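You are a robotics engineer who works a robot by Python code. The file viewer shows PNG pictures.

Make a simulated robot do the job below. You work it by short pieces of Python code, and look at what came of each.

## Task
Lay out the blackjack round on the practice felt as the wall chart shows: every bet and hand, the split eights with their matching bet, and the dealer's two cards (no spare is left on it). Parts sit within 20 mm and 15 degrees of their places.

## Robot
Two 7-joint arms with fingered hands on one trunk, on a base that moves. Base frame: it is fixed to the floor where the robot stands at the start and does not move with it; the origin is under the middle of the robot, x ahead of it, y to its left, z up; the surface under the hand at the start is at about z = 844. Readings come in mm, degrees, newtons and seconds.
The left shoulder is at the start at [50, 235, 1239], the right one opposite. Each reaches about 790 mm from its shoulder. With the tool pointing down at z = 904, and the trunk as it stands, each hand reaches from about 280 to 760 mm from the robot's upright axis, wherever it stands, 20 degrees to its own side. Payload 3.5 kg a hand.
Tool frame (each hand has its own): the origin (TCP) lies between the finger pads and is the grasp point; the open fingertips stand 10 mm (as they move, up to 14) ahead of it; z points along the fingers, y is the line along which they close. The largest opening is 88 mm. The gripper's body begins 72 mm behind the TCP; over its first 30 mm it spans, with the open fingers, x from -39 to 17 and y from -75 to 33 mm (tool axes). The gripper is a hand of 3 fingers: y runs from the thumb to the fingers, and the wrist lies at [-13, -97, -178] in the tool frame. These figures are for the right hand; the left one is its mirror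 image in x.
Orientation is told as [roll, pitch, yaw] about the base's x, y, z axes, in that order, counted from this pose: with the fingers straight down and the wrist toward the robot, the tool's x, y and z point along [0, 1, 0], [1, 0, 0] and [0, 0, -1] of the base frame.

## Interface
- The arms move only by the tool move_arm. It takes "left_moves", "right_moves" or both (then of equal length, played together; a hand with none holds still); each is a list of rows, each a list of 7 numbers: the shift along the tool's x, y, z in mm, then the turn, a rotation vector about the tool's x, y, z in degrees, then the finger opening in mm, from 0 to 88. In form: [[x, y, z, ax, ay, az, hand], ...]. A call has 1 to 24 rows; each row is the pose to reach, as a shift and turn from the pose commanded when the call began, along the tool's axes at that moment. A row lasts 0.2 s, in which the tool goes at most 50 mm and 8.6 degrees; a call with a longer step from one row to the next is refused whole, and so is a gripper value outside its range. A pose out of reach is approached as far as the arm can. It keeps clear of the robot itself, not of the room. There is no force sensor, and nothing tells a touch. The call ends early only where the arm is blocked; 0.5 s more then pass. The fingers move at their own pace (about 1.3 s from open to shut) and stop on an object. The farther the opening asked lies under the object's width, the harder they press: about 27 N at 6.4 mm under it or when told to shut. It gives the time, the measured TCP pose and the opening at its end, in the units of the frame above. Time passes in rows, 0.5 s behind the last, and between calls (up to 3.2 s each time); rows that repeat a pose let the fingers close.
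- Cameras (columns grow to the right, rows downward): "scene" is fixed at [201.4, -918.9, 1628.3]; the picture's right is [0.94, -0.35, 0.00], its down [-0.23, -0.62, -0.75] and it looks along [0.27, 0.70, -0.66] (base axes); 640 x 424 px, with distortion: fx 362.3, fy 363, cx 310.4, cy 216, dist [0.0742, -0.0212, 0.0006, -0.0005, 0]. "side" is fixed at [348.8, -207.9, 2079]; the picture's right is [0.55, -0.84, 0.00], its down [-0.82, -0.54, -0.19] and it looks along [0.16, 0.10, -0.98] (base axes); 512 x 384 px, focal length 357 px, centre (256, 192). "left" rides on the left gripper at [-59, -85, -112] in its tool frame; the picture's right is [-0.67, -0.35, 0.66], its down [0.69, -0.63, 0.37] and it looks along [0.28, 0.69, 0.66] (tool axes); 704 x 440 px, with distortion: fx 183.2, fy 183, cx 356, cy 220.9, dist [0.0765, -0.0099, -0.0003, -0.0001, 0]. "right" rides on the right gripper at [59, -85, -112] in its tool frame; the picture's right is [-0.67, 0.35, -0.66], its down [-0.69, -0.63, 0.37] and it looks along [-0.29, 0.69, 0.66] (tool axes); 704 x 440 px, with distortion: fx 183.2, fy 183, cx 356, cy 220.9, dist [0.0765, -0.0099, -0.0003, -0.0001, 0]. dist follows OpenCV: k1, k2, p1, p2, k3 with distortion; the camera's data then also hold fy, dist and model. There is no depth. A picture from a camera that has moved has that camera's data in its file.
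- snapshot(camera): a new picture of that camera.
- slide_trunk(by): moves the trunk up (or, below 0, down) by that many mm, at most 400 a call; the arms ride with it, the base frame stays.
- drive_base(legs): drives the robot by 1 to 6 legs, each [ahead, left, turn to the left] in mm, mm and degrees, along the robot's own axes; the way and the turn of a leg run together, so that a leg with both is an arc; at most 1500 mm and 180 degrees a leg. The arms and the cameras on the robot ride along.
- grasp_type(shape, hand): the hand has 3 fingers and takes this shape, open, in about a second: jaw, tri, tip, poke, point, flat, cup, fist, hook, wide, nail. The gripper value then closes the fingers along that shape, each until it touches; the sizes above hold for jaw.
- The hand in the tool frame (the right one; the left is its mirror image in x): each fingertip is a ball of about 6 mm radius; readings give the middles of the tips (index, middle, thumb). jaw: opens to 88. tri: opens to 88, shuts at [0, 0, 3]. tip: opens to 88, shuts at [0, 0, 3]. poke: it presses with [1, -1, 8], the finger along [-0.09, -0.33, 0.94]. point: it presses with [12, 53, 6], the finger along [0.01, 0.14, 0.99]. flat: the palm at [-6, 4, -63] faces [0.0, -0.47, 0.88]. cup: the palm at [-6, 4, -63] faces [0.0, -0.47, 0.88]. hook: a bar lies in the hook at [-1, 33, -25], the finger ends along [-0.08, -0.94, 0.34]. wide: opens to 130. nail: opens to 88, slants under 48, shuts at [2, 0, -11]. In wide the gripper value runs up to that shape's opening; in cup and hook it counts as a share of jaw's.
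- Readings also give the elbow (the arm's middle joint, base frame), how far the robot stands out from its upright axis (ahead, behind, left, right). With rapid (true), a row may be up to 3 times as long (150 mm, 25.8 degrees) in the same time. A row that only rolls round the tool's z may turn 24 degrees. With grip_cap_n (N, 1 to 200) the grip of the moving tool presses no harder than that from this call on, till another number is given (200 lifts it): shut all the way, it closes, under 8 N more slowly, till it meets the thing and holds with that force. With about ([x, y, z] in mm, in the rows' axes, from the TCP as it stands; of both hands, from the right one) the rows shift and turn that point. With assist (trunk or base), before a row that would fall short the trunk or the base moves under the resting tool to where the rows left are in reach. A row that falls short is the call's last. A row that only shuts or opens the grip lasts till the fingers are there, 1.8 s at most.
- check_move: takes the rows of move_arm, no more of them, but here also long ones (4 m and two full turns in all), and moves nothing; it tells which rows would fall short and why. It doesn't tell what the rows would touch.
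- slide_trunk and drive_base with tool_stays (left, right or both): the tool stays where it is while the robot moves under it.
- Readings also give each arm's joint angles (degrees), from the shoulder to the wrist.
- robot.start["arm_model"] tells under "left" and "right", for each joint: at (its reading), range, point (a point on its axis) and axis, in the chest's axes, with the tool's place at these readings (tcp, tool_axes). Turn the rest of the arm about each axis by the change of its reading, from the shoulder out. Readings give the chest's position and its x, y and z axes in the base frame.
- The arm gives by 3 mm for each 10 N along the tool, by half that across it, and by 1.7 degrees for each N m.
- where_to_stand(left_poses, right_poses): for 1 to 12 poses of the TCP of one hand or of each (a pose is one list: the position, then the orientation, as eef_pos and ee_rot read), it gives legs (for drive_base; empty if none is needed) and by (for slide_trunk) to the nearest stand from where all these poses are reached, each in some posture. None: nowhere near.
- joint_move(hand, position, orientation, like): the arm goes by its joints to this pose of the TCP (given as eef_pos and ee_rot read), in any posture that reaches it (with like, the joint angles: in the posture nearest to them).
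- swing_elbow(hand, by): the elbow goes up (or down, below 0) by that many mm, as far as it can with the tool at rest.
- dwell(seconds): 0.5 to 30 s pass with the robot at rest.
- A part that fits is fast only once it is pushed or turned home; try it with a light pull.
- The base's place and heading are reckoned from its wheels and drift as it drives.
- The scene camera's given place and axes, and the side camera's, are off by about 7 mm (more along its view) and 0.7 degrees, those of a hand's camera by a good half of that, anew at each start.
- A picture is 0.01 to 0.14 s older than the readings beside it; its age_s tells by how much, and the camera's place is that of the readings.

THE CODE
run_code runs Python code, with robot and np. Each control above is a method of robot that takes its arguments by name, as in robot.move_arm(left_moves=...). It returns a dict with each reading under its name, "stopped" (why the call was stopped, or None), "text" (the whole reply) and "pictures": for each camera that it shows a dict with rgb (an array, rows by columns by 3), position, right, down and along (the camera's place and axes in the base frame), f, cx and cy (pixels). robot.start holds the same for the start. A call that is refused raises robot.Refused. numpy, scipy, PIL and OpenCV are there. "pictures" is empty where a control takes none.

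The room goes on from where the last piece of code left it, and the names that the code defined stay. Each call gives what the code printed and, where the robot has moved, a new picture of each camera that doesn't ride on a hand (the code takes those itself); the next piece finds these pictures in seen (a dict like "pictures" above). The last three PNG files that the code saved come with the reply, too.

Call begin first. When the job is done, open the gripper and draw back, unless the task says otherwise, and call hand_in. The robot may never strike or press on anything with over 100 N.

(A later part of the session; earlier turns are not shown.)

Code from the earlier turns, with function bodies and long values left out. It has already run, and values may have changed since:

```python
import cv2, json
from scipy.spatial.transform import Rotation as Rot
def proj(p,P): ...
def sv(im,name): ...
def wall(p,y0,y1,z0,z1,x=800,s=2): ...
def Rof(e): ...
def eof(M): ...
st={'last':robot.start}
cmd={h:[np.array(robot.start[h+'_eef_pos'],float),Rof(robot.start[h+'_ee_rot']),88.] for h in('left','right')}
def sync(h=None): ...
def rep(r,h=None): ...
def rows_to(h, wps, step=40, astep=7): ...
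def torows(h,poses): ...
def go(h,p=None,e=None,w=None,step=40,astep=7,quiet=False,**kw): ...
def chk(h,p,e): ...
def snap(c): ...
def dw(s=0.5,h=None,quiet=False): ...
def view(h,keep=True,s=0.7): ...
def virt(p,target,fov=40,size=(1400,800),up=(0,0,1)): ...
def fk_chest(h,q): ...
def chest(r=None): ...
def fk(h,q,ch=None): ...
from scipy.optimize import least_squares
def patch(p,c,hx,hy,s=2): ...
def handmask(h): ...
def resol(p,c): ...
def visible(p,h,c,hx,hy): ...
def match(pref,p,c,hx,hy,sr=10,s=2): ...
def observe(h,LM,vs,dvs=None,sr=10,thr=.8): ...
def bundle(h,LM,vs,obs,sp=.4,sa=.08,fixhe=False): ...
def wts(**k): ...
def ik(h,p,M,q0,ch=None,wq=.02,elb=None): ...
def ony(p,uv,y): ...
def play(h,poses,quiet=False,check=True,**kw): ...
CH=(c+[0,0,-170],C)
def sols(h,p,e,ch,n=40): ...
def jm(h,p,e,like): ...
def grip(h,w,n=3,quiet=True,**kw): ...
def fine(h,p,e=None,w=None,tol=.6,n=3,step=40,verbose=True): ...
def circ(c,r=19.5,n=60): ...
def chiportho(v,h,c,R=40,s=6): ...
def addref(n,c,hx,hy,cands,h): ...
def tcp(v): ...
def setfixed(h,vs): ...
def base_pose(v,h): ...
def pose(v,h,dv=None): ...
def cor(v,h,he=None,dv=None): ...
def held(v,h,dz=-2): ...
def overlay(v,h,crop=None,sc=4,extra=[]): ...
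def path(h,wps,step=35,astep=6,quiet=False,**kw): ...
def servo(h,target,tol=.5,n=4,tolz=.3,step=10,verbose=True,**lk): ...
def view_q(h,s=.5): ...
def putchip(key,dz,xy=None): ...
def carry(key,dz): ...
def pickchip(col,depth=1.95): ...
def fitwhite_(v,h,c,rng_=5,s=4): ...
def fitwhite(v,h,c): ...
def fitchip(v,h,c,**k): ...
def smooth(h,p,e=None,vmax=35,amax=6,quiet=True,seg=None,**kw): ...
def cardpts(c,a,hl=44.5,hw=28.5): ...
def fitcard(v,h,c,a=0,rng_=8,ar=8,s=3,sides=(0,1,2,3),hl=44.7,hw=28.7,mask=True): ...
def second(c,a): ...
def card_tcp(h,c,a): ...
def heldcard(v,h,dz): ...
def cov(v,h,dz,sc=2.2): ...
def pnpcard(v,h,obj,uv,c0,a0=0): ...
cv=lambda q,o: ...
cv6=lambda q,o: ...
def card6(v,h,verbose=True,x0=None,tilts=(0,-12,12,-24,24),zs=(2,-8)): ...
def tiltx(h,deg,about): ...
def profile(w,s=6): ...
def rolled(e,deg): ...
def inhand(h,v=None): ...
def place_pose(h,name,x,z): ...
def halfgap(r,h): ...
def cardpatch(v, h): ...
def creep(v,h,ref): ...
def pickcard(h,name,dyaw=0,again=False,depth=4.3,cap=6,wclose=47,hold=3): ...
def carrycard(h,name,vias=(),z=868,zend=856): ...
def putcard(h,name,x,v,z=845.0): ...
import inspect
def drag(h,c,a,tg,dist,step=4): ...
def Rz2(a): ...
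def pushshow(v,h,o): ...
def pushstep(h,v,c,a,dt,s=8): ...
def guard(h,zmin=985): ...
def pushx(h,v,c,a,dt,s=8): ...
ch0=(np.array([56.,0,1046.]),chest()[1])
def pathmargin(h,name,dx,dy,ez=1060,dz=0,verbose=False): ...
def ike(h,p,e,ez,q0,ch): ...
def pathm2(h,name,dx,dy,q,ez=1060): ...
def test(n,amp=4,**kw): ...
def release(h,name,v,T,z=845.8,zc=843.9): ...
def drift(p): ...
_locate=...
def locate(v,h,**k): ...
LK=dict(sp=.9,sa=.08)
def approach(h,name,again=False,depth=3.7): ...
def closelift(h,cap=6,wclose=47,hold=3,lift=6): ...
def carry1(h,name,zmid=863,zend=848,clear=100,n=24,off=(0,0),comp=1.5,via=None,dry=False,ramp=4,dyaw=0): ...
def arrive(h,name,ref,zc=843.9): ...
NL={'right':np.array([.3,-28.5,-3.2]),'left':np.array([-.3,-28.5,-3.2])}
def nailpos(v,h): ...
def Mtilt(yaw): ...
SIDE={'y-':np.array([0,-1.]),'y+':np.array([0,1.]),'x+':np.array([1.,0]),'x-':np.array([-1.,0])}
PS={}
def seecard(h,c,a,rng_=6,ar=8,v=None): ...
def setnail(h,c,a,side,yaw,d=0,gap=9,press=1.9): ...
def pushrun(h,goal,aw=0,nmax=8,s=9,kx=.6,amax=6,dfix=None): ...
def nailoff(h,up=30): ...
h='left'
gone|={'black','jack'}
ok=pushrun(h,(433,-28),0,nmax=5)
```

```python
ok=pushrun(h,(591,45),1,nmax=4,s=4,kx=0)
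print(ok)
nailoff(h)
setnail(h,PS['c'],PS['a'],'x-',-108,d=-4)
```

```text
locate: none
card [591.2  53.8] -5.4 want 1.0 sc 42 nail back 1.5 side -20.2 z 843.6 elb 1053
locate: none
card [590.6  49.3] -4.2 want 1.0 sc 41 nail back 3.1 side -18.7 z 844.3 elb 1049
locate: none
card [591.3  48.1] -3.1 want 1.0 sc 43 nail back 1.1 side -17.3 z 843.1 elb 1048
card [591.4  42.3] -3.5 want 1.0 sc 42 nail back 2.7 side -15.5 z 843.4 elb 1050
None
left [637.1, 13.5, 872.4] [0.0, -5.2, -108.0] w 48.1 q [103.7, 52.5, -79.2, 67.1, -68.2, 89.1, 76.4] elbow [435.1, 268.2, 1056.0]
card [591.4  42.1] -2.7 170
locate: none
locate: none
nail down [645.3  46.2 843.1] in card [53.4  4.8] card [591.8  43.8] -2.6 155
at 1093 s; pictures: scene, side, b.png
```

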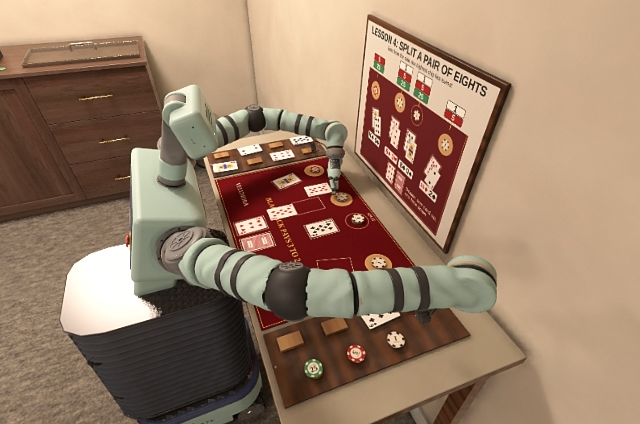

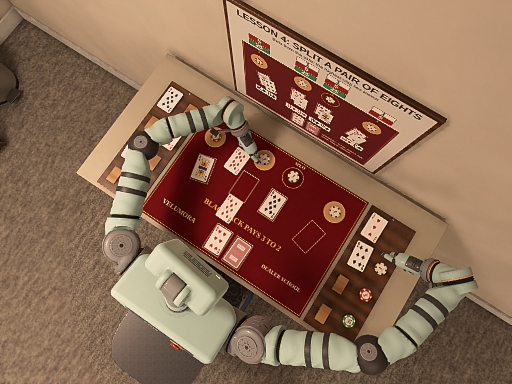

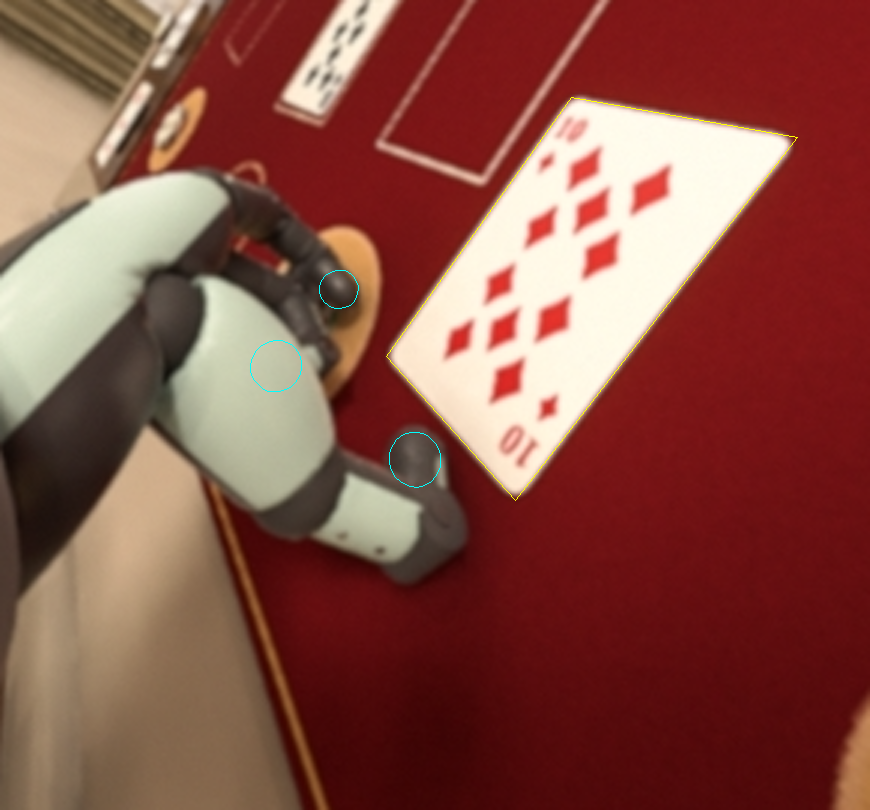

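```python
ok=pushrun(h,(426,46),0,nmax=10,s=9); print(ok)
```

```text
locate: none
card [590.6  42.7] -2.6 want -1.3 sc 127 nail back -5.4 side 0.9 z 843.9 elb 1040
STOP
False
at 1095 s; pictures: scene, side, b.png
```

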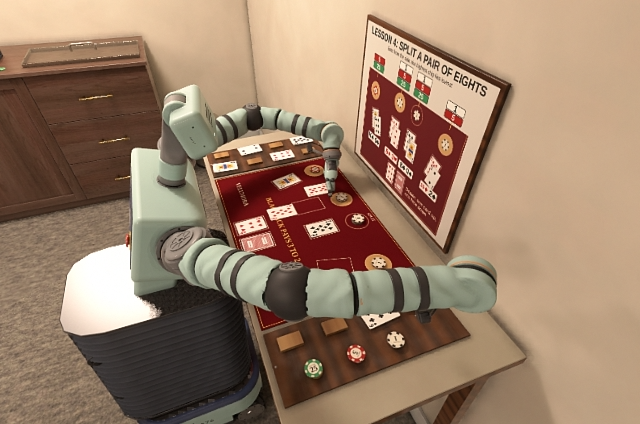

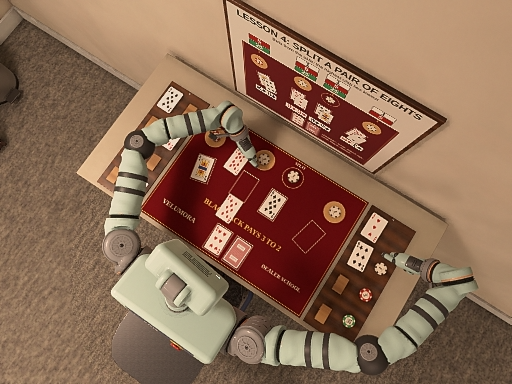

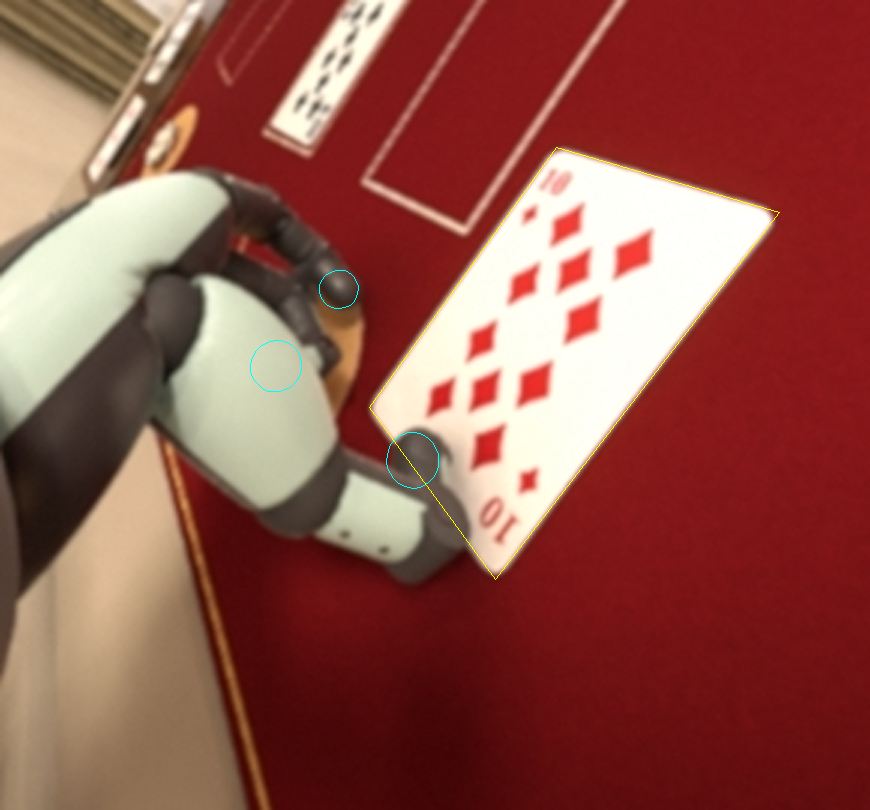

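```python
go(h,cmd[h][0]+[0,0,8],step=4,quiet=True,check=False); smooth(h,cmd[h][0]+[0,0,18],vmax=15)
def Mtilt(yaw,lean=None):
    M=Rof([0,0,yaw])@Rot.from_euler('x',-5,degrees=True).as_matrix()
    if lean is not None:
        s=np.array([lean[0],lean[1],0])@Rof([0,0,yaw])[:,0]
        M=M@Rot.from_euler('y',-4*s,degrees=True).as_matrix()
    return M
print(Mtilt(-125,[-1,0])[:,0])
src=inspect.getsource(setnail).replace("M=Mtilt(yaw)","M=Mtilt(yaw,Rz2(a)@u)"); exec(src); setnail_src=src
setnail(h,PS['c'],PS['a'],'x-',-125,d=-3,press=3)
ok=pushrun(h,(426,46),0,nmax=3,s=7); print(ok)
```

```text
[ 0.8206702  -0.56855816  0.05693894]
left [629.1, 17.1, 872.0] [3.3, -5.2, -124.8] w 47.9 q [105.2, 49.5, -81.2, 62.4, -70.8, 101.4, 54.8] elbow [437.8, 253.8, 1060.9]
locate: none
card [591.3  42.4] -2.7 152
locate: none
locate: none
nail down [645.9  44.2 842.9] in card [54.3  3.8] card [591.5  42.9] -2.7 125
locate: none
card [582.5  43. ] -2.6 want -1.9 sc 122 nail back 5.1 side 0.6 z 842.3 elb 1043
locate: none
card [581.   42.9] -2.7 want -1.8 sc 103 nail back -3.7 side -0.5 z 843.2 elb 1042
STOP
False
at 1105 s; pictures: scene, side, b.png
```

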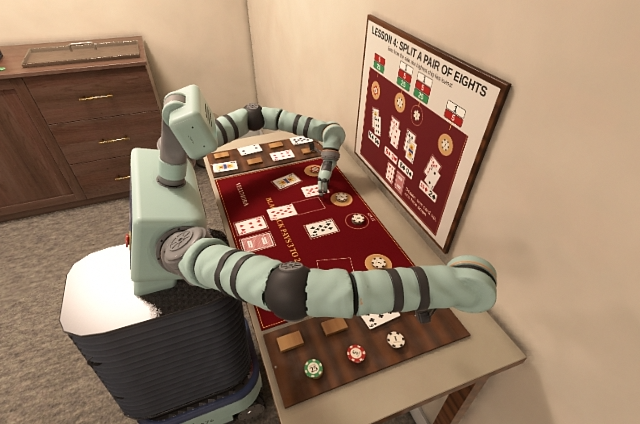

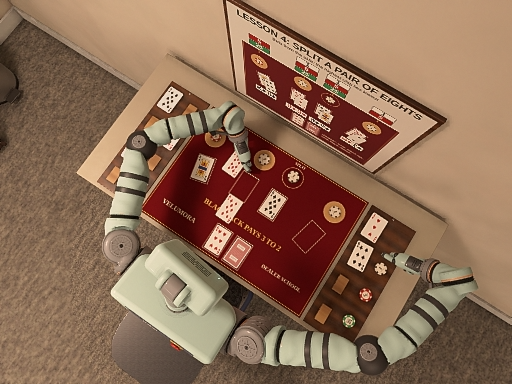

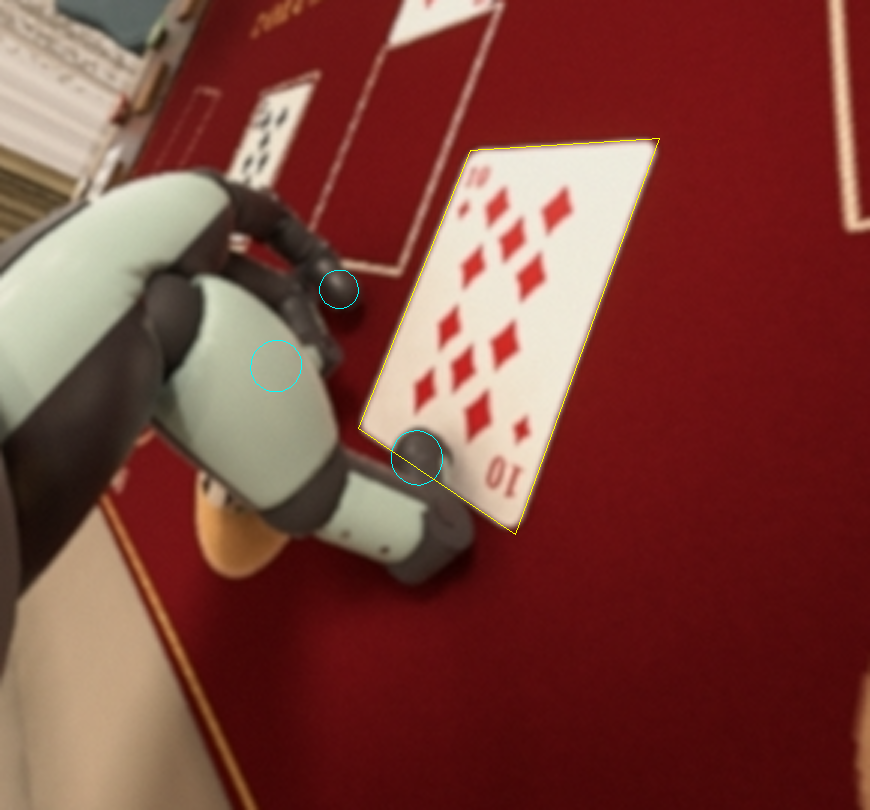

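```python
go(h,cmd[h][0]+[0,0,8],step=4,quiet=True,check=False); smooth(h,cmd[h][0]+[0,0,20],vmax=15)
print(st['last']['stands out'],st['last']['left_joint angles'])
q=np.array(st['last']['left_joint angles'])
for yw in (-140,-155,-170,-180):
    for nx in (634,550,472):
        M=Mtilt(yw); P=np.array([nx,44,842])-M@NL[h]; e=eof(M)
        qq,er,m,el=ike(h,P,e,1050,q,chest()); print(yw,nx,np.round(qq),round(er,1),round(m),np.round(el),'wrist',np.round(P+M@[13,-97,-178]))
```

```text
[692.0, 247.0, 430.0, 624.0] [103.4, 53.2, -79.5, 71.4, -70.2, 96.4, 60.6]
-140 634 [107.  43. -90.  55. -74. 115.  33.] 0.0 49 [ 454.  220. 1050.] wrist [ 706.   87. 1010.]
-140 550 [102.  57. -82.  87. -72.  99.  56.] 0.0 57 [ 426.  293. 1050.] wrist [ 622.   87. 1010.]
-140 472 [ 98.  66. -78. 109. -71.  88.  70.] 0.0 35 [ 400.  333. 1050.] wrist [ 544.   87. 1010.]
-155 634 [109.  38. -93.  48. -85. 130.  11.] 0.0 34 [ 460.  193. 1050.] wrist [ 715.   67. 1010.]
-155 550 [103.  53. -83.  83. -80. 112.  38.] 0.0 52 [ 435.  274. 1050.] wrist [ 631.   67. 1010.]
-155 472 [100.  62. -79. 106. -75. 100.  55.] 0.0 38 [ 413.  315. 1050.] wrist [ 553.   67. 1010.]
-170 634 [ 110.   34.  -95.   44. -100.  145.  -13.] 0.0 19 [ 462.  170. 1050.] wrist [ 719.   45. 1010.]
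-170 550 [104.  50. -84.  81. -90. 125.  20.] 0.0 39 [ 443.  256. 1050.] wrist [ 635.   45. 1010.]
-170 472 [101.  58. -80. 104. -82. 112.  39.] 0.0 40 [ 424.  297. 1050.] wrist [ 557.   45. 1010.]
-180 634 [ 111.   31.  -96.   42. -113.  155.  -30.] 0.0 9 [ 463.  159. 1050.] wrist [ 717.   31. 1010.]
-180 550 [105.  48. -84.  80. -98. 134.   7.] 0.0 30 [ 447.  246. 1050.] wrist [ 633.   31. 1010.]
-180 472 [102.  56. -81. 103. -88. 120.  28.] 0.0 41 [ 430.  286. 1050.] wrist [ 555.   31. 1010.]
at 1107 s; pictures: scene, side
```

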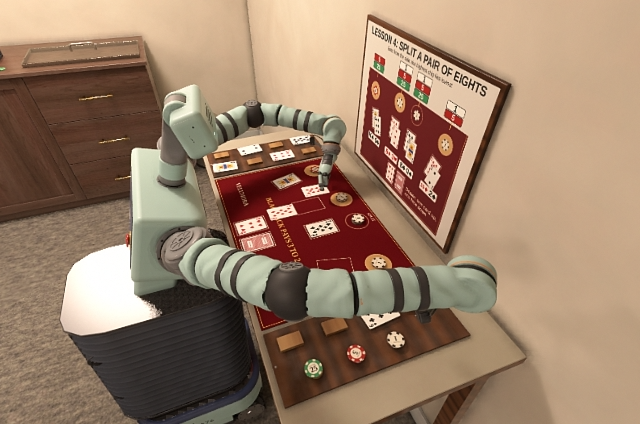

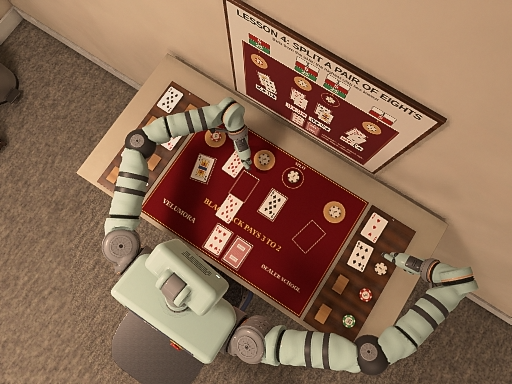

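```python
M=Mtilt(-158); P=np.array([590,44,875])-M@NL[h]
smooth(h,P,M,vmax=20,quiet=False); r=st['last']; print(r['stands out'],r['robot x, y, heading'],'front',r['stands out'][0]+r['robot x, y, heading'][0])
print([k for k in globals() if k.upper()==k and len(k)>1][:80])
```

```text
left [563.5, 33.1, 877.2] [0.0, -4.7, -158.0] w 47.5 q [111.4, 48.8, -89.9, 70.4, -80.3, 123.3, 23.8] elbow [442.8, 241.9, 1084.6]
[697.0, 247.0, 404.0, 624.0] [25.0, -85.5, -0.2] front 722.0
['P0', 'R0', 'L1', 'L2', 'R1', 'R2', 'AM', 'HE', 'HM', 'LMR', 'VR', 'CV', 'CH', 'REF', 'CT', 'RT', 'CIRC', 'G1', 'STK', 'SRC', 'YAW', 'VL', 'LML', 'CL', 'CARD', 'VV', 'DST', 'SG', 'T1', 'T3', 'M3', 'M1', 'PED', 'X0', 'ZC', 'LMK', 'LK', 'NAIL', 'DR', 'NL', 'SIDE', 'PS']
at 1110 s; pictures: scene, side
```

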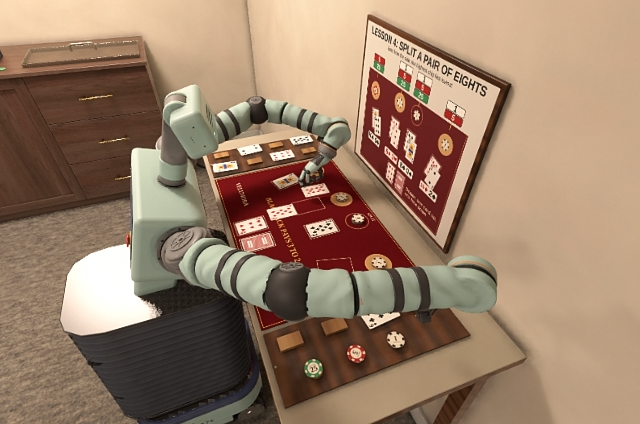

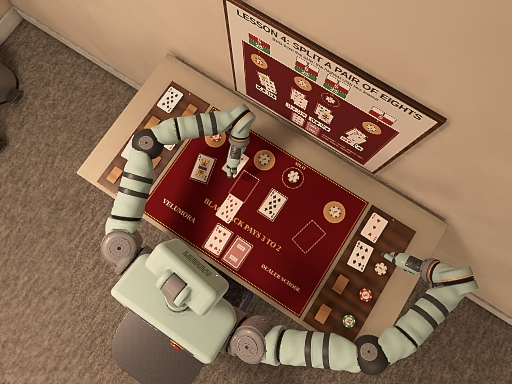

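```python
p=seen['side']; q=seen['scene']
def tri(u1,u2):
    s=least_squares(lambda X:np.r_[proj(p,X)-u1,proj(q,X)-u2],[780,0,1000.]); return np.round(s.x),np.round(s.fun,1)
print(tri([397,203],[445,253])); print(tri([446,121],[508,81])); print(tri([234,97],[358,173]))
print(type(CH), CH if not isinstance(CH,dict) else list(CH.items())[:3])
```

```text
(array([ 723., -472.,  985.]), array([-3.5,  2.3,  3.1, -0.8]))
(array([ 817., -387., 1350.]), array([-2.3,  1.2,  2. , -0.7]))
(array([847., 220., 738.]), array([ 0.7, -0.5, -0.9,  0.2]))
<class 'tuple'> (array([-9.8000e+00, -5.0000e-01,  1.0549e+03]), array([[ 0.9978,  0.    ,  0.066 ],
       [ 0.    ,  1.    ,  0.    ],
       [-0.066 ,  0.    ,  0.9978]]))
at 1110 s; pictures: none, as the robot has not moved
```

```python
setnail(h,PS['c'],PS['a'],'x-',-146,d=-3,press=2.6,gap=7); r=st['last']; print('front',r['stands out'][0]+r['robot x, y, heading'][0])
ok=pushrun(h,(426,46),0,nmax=6,s=8); print(ok)
```

```text
left [609.9, 25.1, 872.4] [2.6, -4.8, -146.2] w 47.5 q [109.3, 44.6, -87.9, 56.8, -78.0, 120.6, 27.4] elbow [447.7, 223.1, 1064.3]
card [580.6  42.8] -2.9 126
locate: none
locate: none
locate: none
nail down [632.1  43.5 843.1] in card [50.3  2.3] card [581.8  43.5] -2.6 98
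front 751.0
locate: none
card [580.5  42.8] -2.5 want -1.5 sc 86 nail back -4.8 side 0.3 z 843.2 elb 1053
STOP
False
at 1118 s; pictures: scene, side, b.png
```

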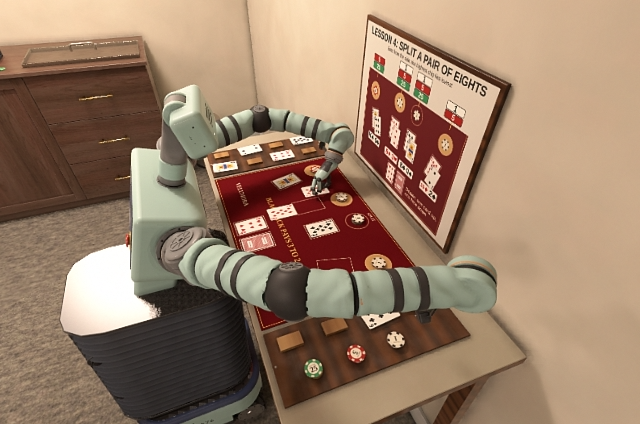

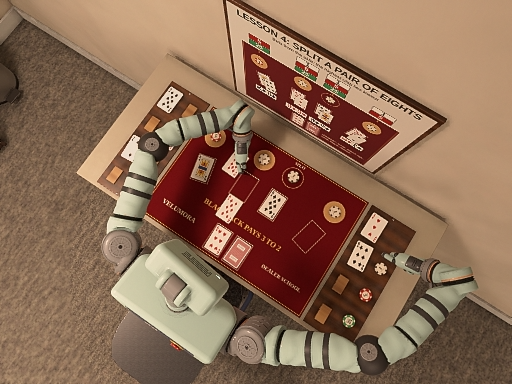

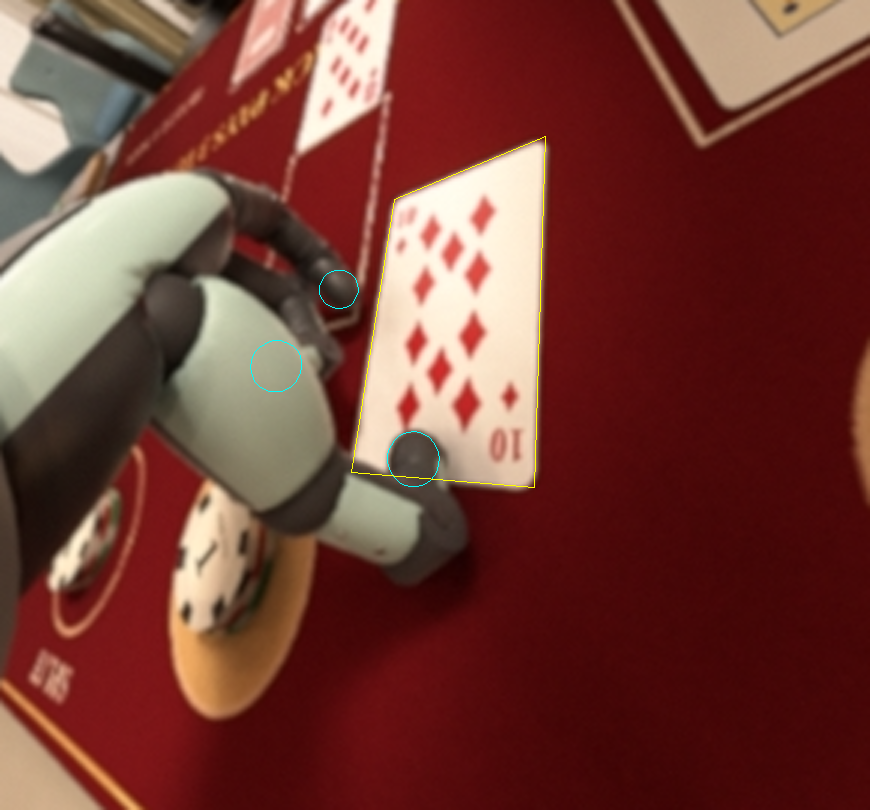

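```python
print('in contact: reading',st['last']['left_eef_pos'],'cmd',np.round(cmd[h][0],1),st['last']['left_fingertips'],st['last']['left_ee_rot'],eof(cmd[h][1]))
go(h,cmd[h][0]+[0,0,10],step=3,quiet=True,check=False)
for d in (0,8,8,-4,-4,-4,-4):
    r=go(h,cmd[h][0]+[d,0,0.01],step=2,quiet=True,check=False); v=view_q(h); print(d,np.round(base_pose(v,h)[0]-cmd[h][0],1),r['left_ee_rot'],r['left_fingertips'][2],r['chest position'])
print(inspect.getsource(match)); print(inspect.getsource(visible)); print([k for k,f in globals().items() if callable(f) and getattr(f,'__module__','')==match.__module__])
```

```text
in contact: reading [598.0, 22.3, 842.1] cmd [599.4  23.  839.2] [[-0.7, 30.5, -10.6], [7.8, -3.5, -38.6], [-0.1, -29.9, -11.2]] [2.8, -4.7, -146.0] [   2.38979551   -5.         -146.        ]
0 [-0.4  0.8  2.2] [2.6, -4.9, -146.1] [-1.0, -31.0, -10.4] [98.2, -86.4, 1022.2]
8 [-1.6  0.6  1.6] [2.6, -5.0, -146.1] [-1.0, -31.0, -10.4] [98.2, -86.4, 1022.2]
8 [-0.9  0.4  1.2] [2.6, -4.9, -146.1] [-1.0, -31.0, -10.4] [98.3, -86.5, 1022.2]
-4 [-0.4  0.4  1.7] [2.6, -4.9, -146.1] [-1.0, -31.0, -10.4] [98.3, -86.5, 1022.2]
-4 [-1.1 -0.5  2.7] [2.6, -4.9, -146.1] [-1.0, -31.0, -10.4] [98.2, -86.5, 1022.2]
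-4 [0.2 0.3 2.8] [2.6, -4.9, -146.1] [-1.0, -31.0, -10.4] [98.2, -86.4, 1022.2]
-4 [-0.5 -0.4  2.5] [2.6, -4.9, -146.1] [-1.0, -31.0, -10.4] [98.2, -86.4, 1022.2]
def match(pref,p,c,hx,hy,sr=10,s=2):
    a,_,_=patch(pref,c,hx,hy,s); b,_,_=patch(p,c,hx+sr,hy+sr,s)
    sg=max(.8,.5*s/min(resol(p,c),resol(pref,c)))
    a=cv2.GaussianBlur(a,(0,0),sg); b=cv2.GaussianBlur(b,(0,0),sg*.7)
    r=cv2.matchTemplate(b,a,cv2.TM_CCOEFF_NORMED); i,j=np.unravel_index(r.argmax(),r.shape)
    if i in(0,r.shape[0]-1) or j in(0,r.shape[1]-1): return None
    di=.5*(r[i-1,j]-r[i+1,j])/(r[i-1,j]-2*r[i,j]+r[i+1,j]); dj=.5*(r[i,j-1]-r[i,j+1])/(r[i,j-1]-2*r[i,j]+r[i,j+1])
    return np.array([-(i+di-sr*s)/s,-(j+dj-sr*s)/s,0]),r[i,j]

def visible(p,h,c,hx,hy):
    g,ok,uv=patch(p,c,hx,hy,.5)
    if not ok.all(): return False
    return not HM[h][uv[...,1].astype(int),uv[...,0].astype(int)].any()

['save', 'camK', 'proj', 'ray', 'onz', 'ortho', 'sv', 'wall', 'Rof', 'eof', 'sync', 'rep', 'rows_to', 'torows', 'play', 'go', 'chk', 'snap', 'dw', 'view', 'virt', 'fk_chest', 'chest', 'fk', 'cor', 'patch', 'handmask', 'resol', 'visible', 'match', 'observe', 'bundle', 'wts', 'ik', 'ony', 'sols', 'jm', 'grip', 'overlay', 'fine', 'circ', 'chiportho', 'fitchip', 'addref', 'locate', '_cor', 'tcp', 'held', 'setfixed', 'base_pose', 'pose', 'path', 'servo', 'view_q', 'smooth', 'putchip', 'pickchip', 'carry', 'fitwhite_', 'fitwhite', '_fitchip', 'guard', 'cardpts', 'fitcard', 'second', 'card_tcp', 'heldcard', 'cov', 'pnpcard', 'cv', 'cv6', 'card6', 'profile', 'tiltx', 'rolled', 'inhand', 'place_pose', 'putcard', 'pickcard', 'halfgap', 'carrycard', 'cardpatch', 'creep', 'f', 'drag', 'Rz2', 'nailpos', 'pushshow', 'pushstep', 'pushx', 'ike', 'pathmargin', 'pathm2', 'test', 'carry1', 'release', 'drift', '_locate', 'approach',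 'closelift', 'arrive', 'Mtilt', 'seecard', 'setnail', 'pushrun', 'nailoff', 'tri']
at 1130 s; pictures: scene, side
```

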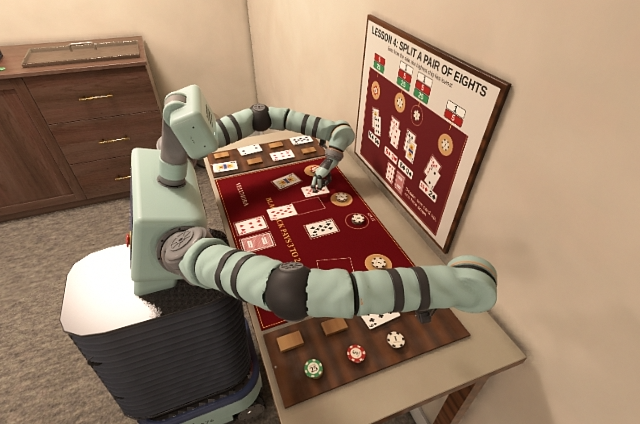

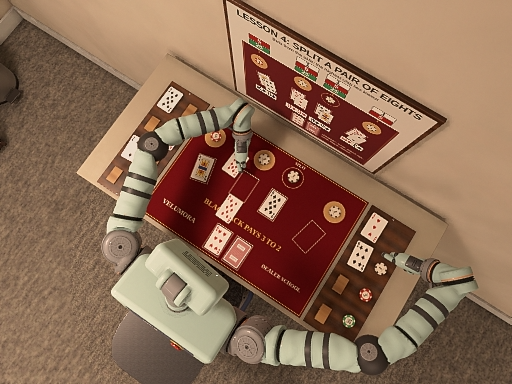

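```python
smooth(h,cmd[h][0]+[0,0,10],vmax=15)
setnail(h,PS['c'],PS['a'],'x-',-146,d=-3,press=4.3,gap=8); print(np.round(PS['v']['p0']-cmd[h][0],1))
ok=pushrun(h,(426,46),0,nmax=6,s=8); print(ok,np.round(PS['v']['p0']-cmd[h][0],1))
```

```text
left [610.9, 25.2, 872.9] [2.6, -5.0, -146.1] w 47.8 q [109.4, 44.4, -87.9, 56.1, -78.3, 121.4, 26.6] elbow [446.8, 224.1, 1068.1]
card [580.1  43.2] -2.5 125
locate: none
locate: none
locate: none
nail down [633.2  43.  842.9] in card [52.4  2.4] card [580.8  42.7] -2.3 90
[ 0.5 -0.1  4.9]
locate: none
card [578.6  43.7] -2.8 want -2.0 sc 88 nail back -3.1 side 1.7 z 842.8 elb 1048
STOP
False [-0.  -1.2  4.8]
at 1138 s; pictures: scene, side, b.png
```

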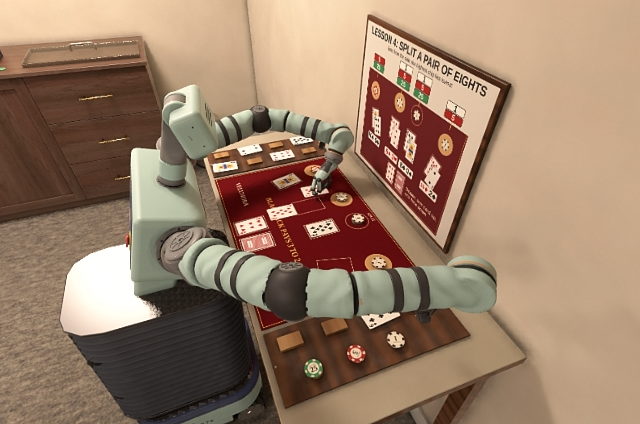

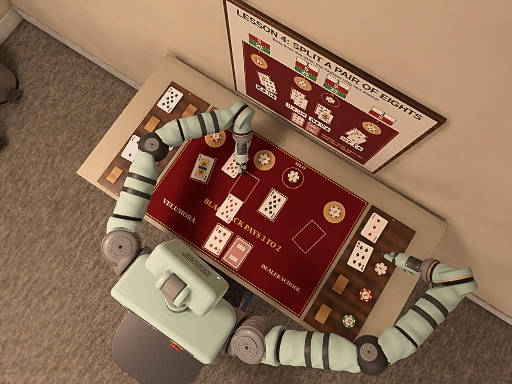

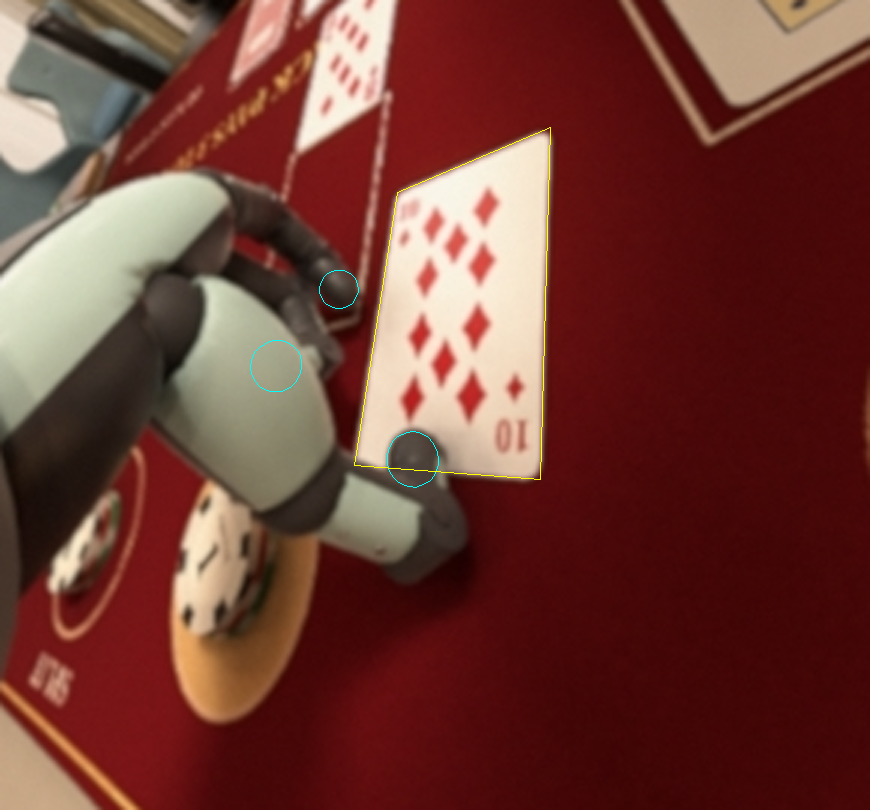

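```python
go(h,cmd[h][0]+[0,0,12],step=4,quiet=True,check=False); smooth(h,cmd[h][0]+[-15,0,18],vmax=15)
M=Mtilt(-181); P=np.array([600,44,872])-M@NL[h]
smooth(h,P,M,vmax=20,quiet=False); r=st['last']; print('front',r['stands out'][0]+r['robot x, y, heading'][0])
P=np.array([631,44,872])-M@NL[h]; print(chk(h,P,M)[:200])
```

```text
left [570.5, 43.5, 871.6] [-0.1, -5.0, 179.0] w 47.7 q [118.0, 41.2, -102.3, 63.1, -91.6, 139.4, -11.5] elbow [448.1, 197.4, 1100.6]
front 733.0
every row is in reach
left fingertips at the last pose, as now bent (base frame): [[572.0, 45.0, 886.0], [608.0, 37.0, 912.0], [632.0, 45.0, 881.0]]
at 1143 s; pictures: scene, side
```

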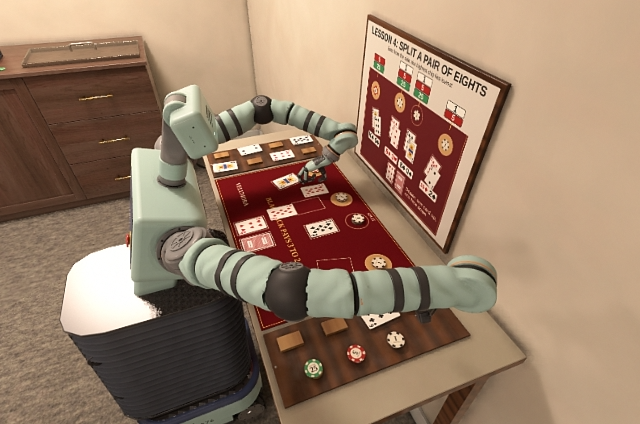

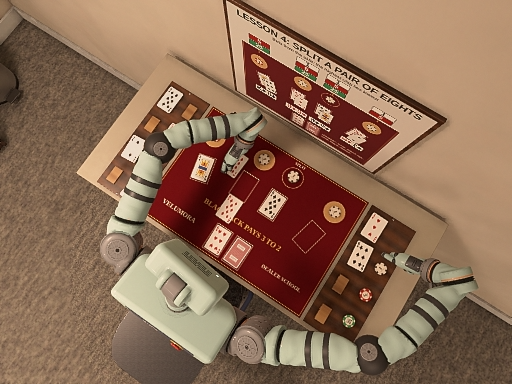

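```python
vr=view_q('right'); locate(vr,'right',**LK); vl=view_q('left'); locate(vl,'left',**LK)
sv(np.vstack([cv2.resize(x['rgb'],None,fx=1.8,fy=1.8,interpolation=cv2.INTER_CUBIC) for x in (vr,vl)]),'a.png')
```

```text
locate [ 560.4 -558.   975.6] dv [ 1.56  2.4   0.23  0.05 -0.03  0.2 ] sd [0.27 0.29 0.4 ] rms 0.09 8
locate: none
at 1144 s; pictures: scene, side, a.png
```

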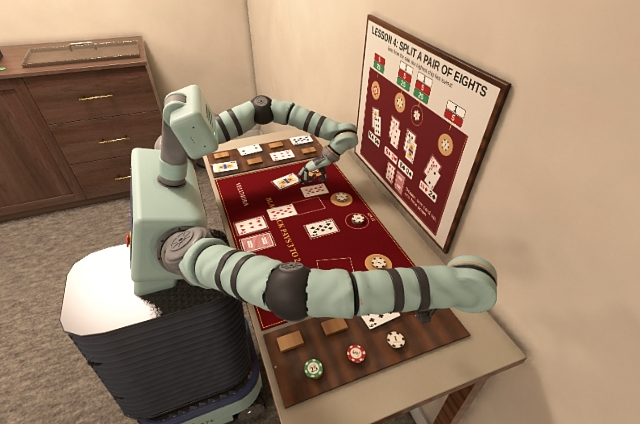

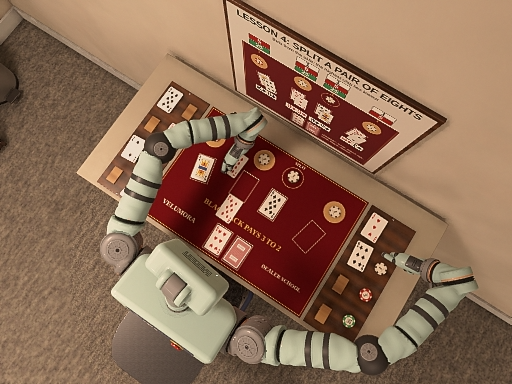

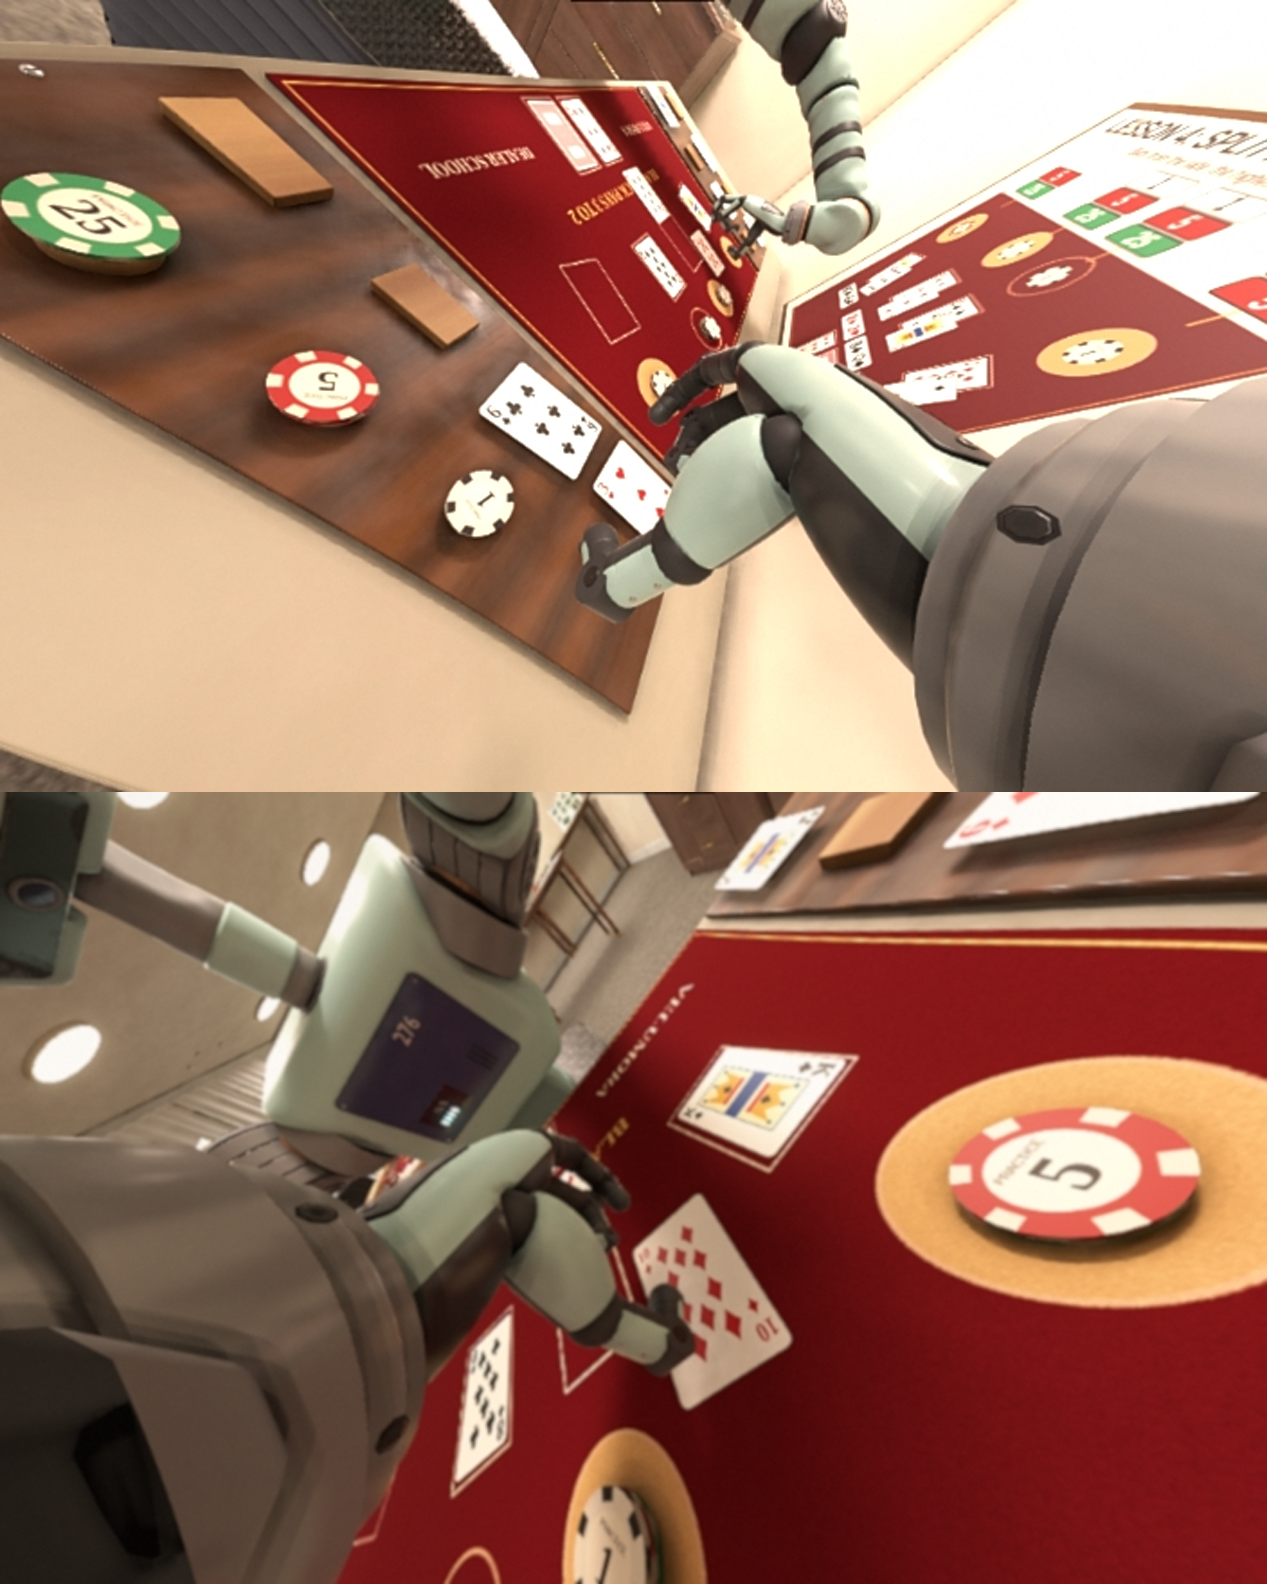

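```python
pr=cor(vr,'right'); q=seen['scene']
for u1,u2 in [((608.3,196.1),(445,143)),((565.6,138.3),(399,106)),((533.9,126.7),(375,89))]:
    s=least_squares(lambda X:np.r_[proj(pr,X)-u1,proj(q,X)-u2],[780,-100,1100.]); print(np.round(s.x),np.round(s.fun,1))
```

```text
[ 811. -271. 1154.] [ 0.   0.1 -0.2 -0. ]
[ 797.  -71. 1170.] [-0.1 -0.1  0.2 -0. ]
[ 810.   99. 1153.] [ 0.2  0.2 -0.3  0.1]
at 1144 s; pictures: none, as the robot has not moved
```

```python
setnail(h,PS['c'],PS['a'],'x-',-182,d=-2,press=3.6,gap=9); print(np.round(PS['v']['p0']-cmd[h][0],1))
ok=pushrun(h,(426,46),0,nmax=8,s=8); print(ok,np.round(PS['v']['p0']-cmd[h][0],1))
```

```text
left [605.3, 41.4, 873.1] [0.1, -4.8, 178.0] w 47.7 q [119.7, 32.1, -112.2, 45.3, -95.4, 150.3, -31.4] elbow [453.6, 152.8, 1094.2]
locate: none
card [578.7  43.6] -2.7 68
locate: none
locate: none
locate: none
nail down [633.   42.7 842.4] in card [53.8  1.3] card [579.2  44.7] -3.4 57
[ 0.3 -0.2  3.7]
locate: none
card [571.2  44.4] -1.9 want -0.8 sc 36 nail back 2.5 side -6.2 z 843.8 elb 1078
locate: none
card [561.3  45.4] -2.7 want -1.0 sc 39 nail back 3.2 side -2.5 z 843.8 elb 1081
locate: none
card [554.3  45.2] -1.0 want -0.4 sc 33 nail back 2.9 side -5.3 z 842.9 elb 1082
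locate: none
card [548.   45.3] -1.6 want -0.5 sc 38 nail back 2.4 side -2.4 z 842.9 elb 1080
locate: none
card [540.3  44.6] -3.6 want -0.4 sc 41 nail back 1.2 side -0.9 z 842.8 elb 1083
locate: none
card [530.6  46.2] -1.9 want -0.8 sc 38 nail back 2.7 side -5.3 z 843.2 elb 1084
locate: none
card [523.3  47.1] -1.3 want 0.1 sc 41 nail back 2.8 side -7.6 z 843.6 elb 1084
locate: none
card [515.5  46.8] -0.7 want 0.7 sc 37 nail back 2.4 side -8.2 z 843.7 elb 1084
None [-0.9 -0.8  5.1]
at 1164 s; pictures: scene, side, b.png
```

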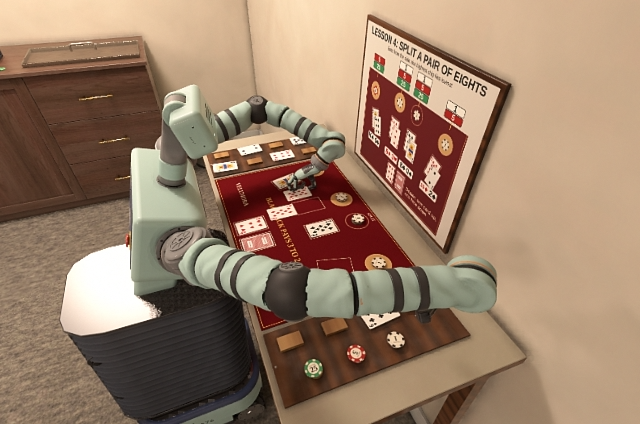

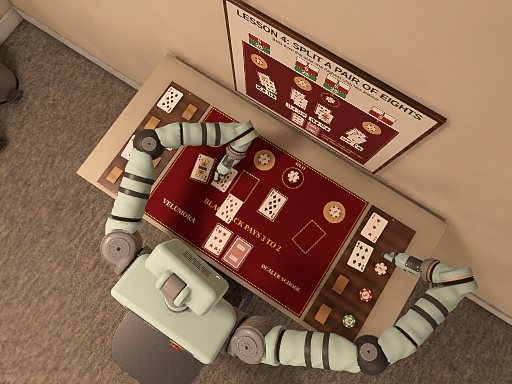

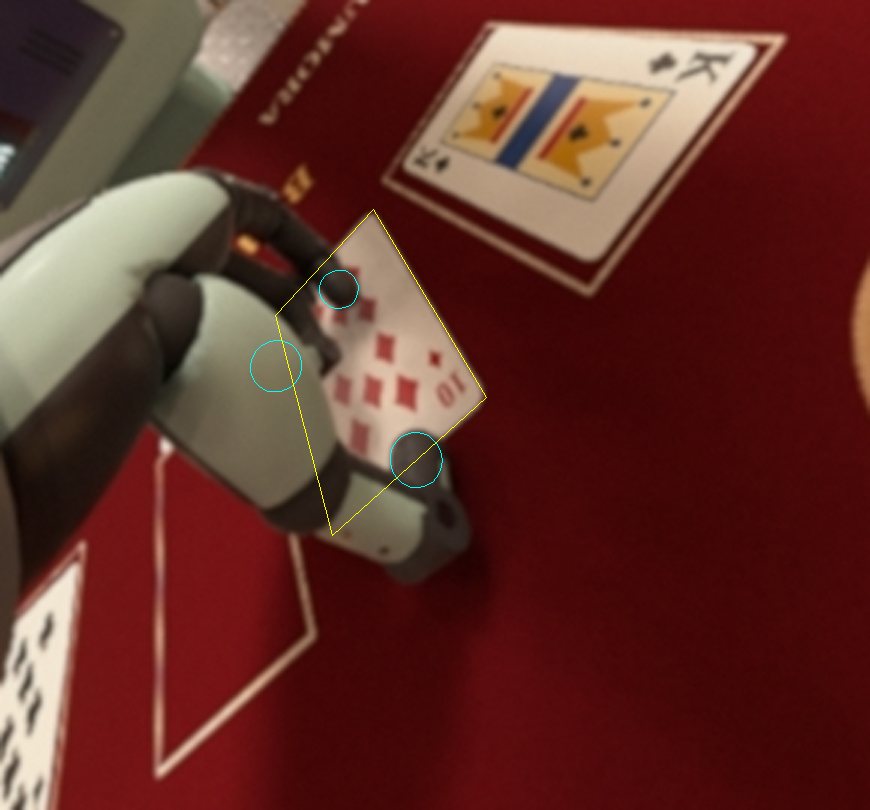

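```python
import io,contextlib
_l2=_locate
def locate(v,h,**k):
    k.setdefault('dv0',drift(v['pos']))
    if k.get('verbose',True): return _l2(v,h,**k)
    with contextlib.redirect_stdout(io.StringIO()): return _l2(v,h,**k)
ok=pushrun(h,(426,47),0,nmax=12,s=9); print(ok,np.round(PS['v']['p0']-cmd[h][0],1))
```

```text
card [506.3  45.9] -0.9 want -0.1 sc 49 nail back 1.8 side -2.8 z 843.2 elb 1083
card [498.5  45.6] -1.2 want -0.6 sc 58 nail back 2.8 side -0.5 z 843.5 elb 1082
card [489.   45.9] -2.5 want -0.9 sc 59 nail back 1.3 side -0.9 z 843.4 elb 1083
card [479.   47.3] -0.8 want -0.7 sc 51 nail back 2.3 side -5.1 z 843.3 elb 1082
card [469.6  46.8] -1.4 want 0.2 sc 59 nail back 2.7 side -2.5 z 843.3 elb 1078
card [461.3  46.3] -2.3 want -0.1 sc 65 nail back 2.7 side 0.1 z 843.1 elb 1078
card [452.   47.8] -1.1 want -0.4 sc 53 nail back 2.5 side -4.6 z 843.4 elb 1076
card [443.   47.3] -2.0 want 0.3 sc 59 nail back 3.2 side -2.0 z 843.2 elb 1076
card [434.5  48.2] -1.5 want 0.1 sc 52 nail back 2.5 side -6.5 z 843.2 elb 1080
card [426.3  49.2] -0.4 want 0.2 sc 53 nail back 2.5 side -6.5 z 843.6 elb 1078
True [-1.2  0.1  4.3]
at 1182 s; pictures: scene, side, b.png
```

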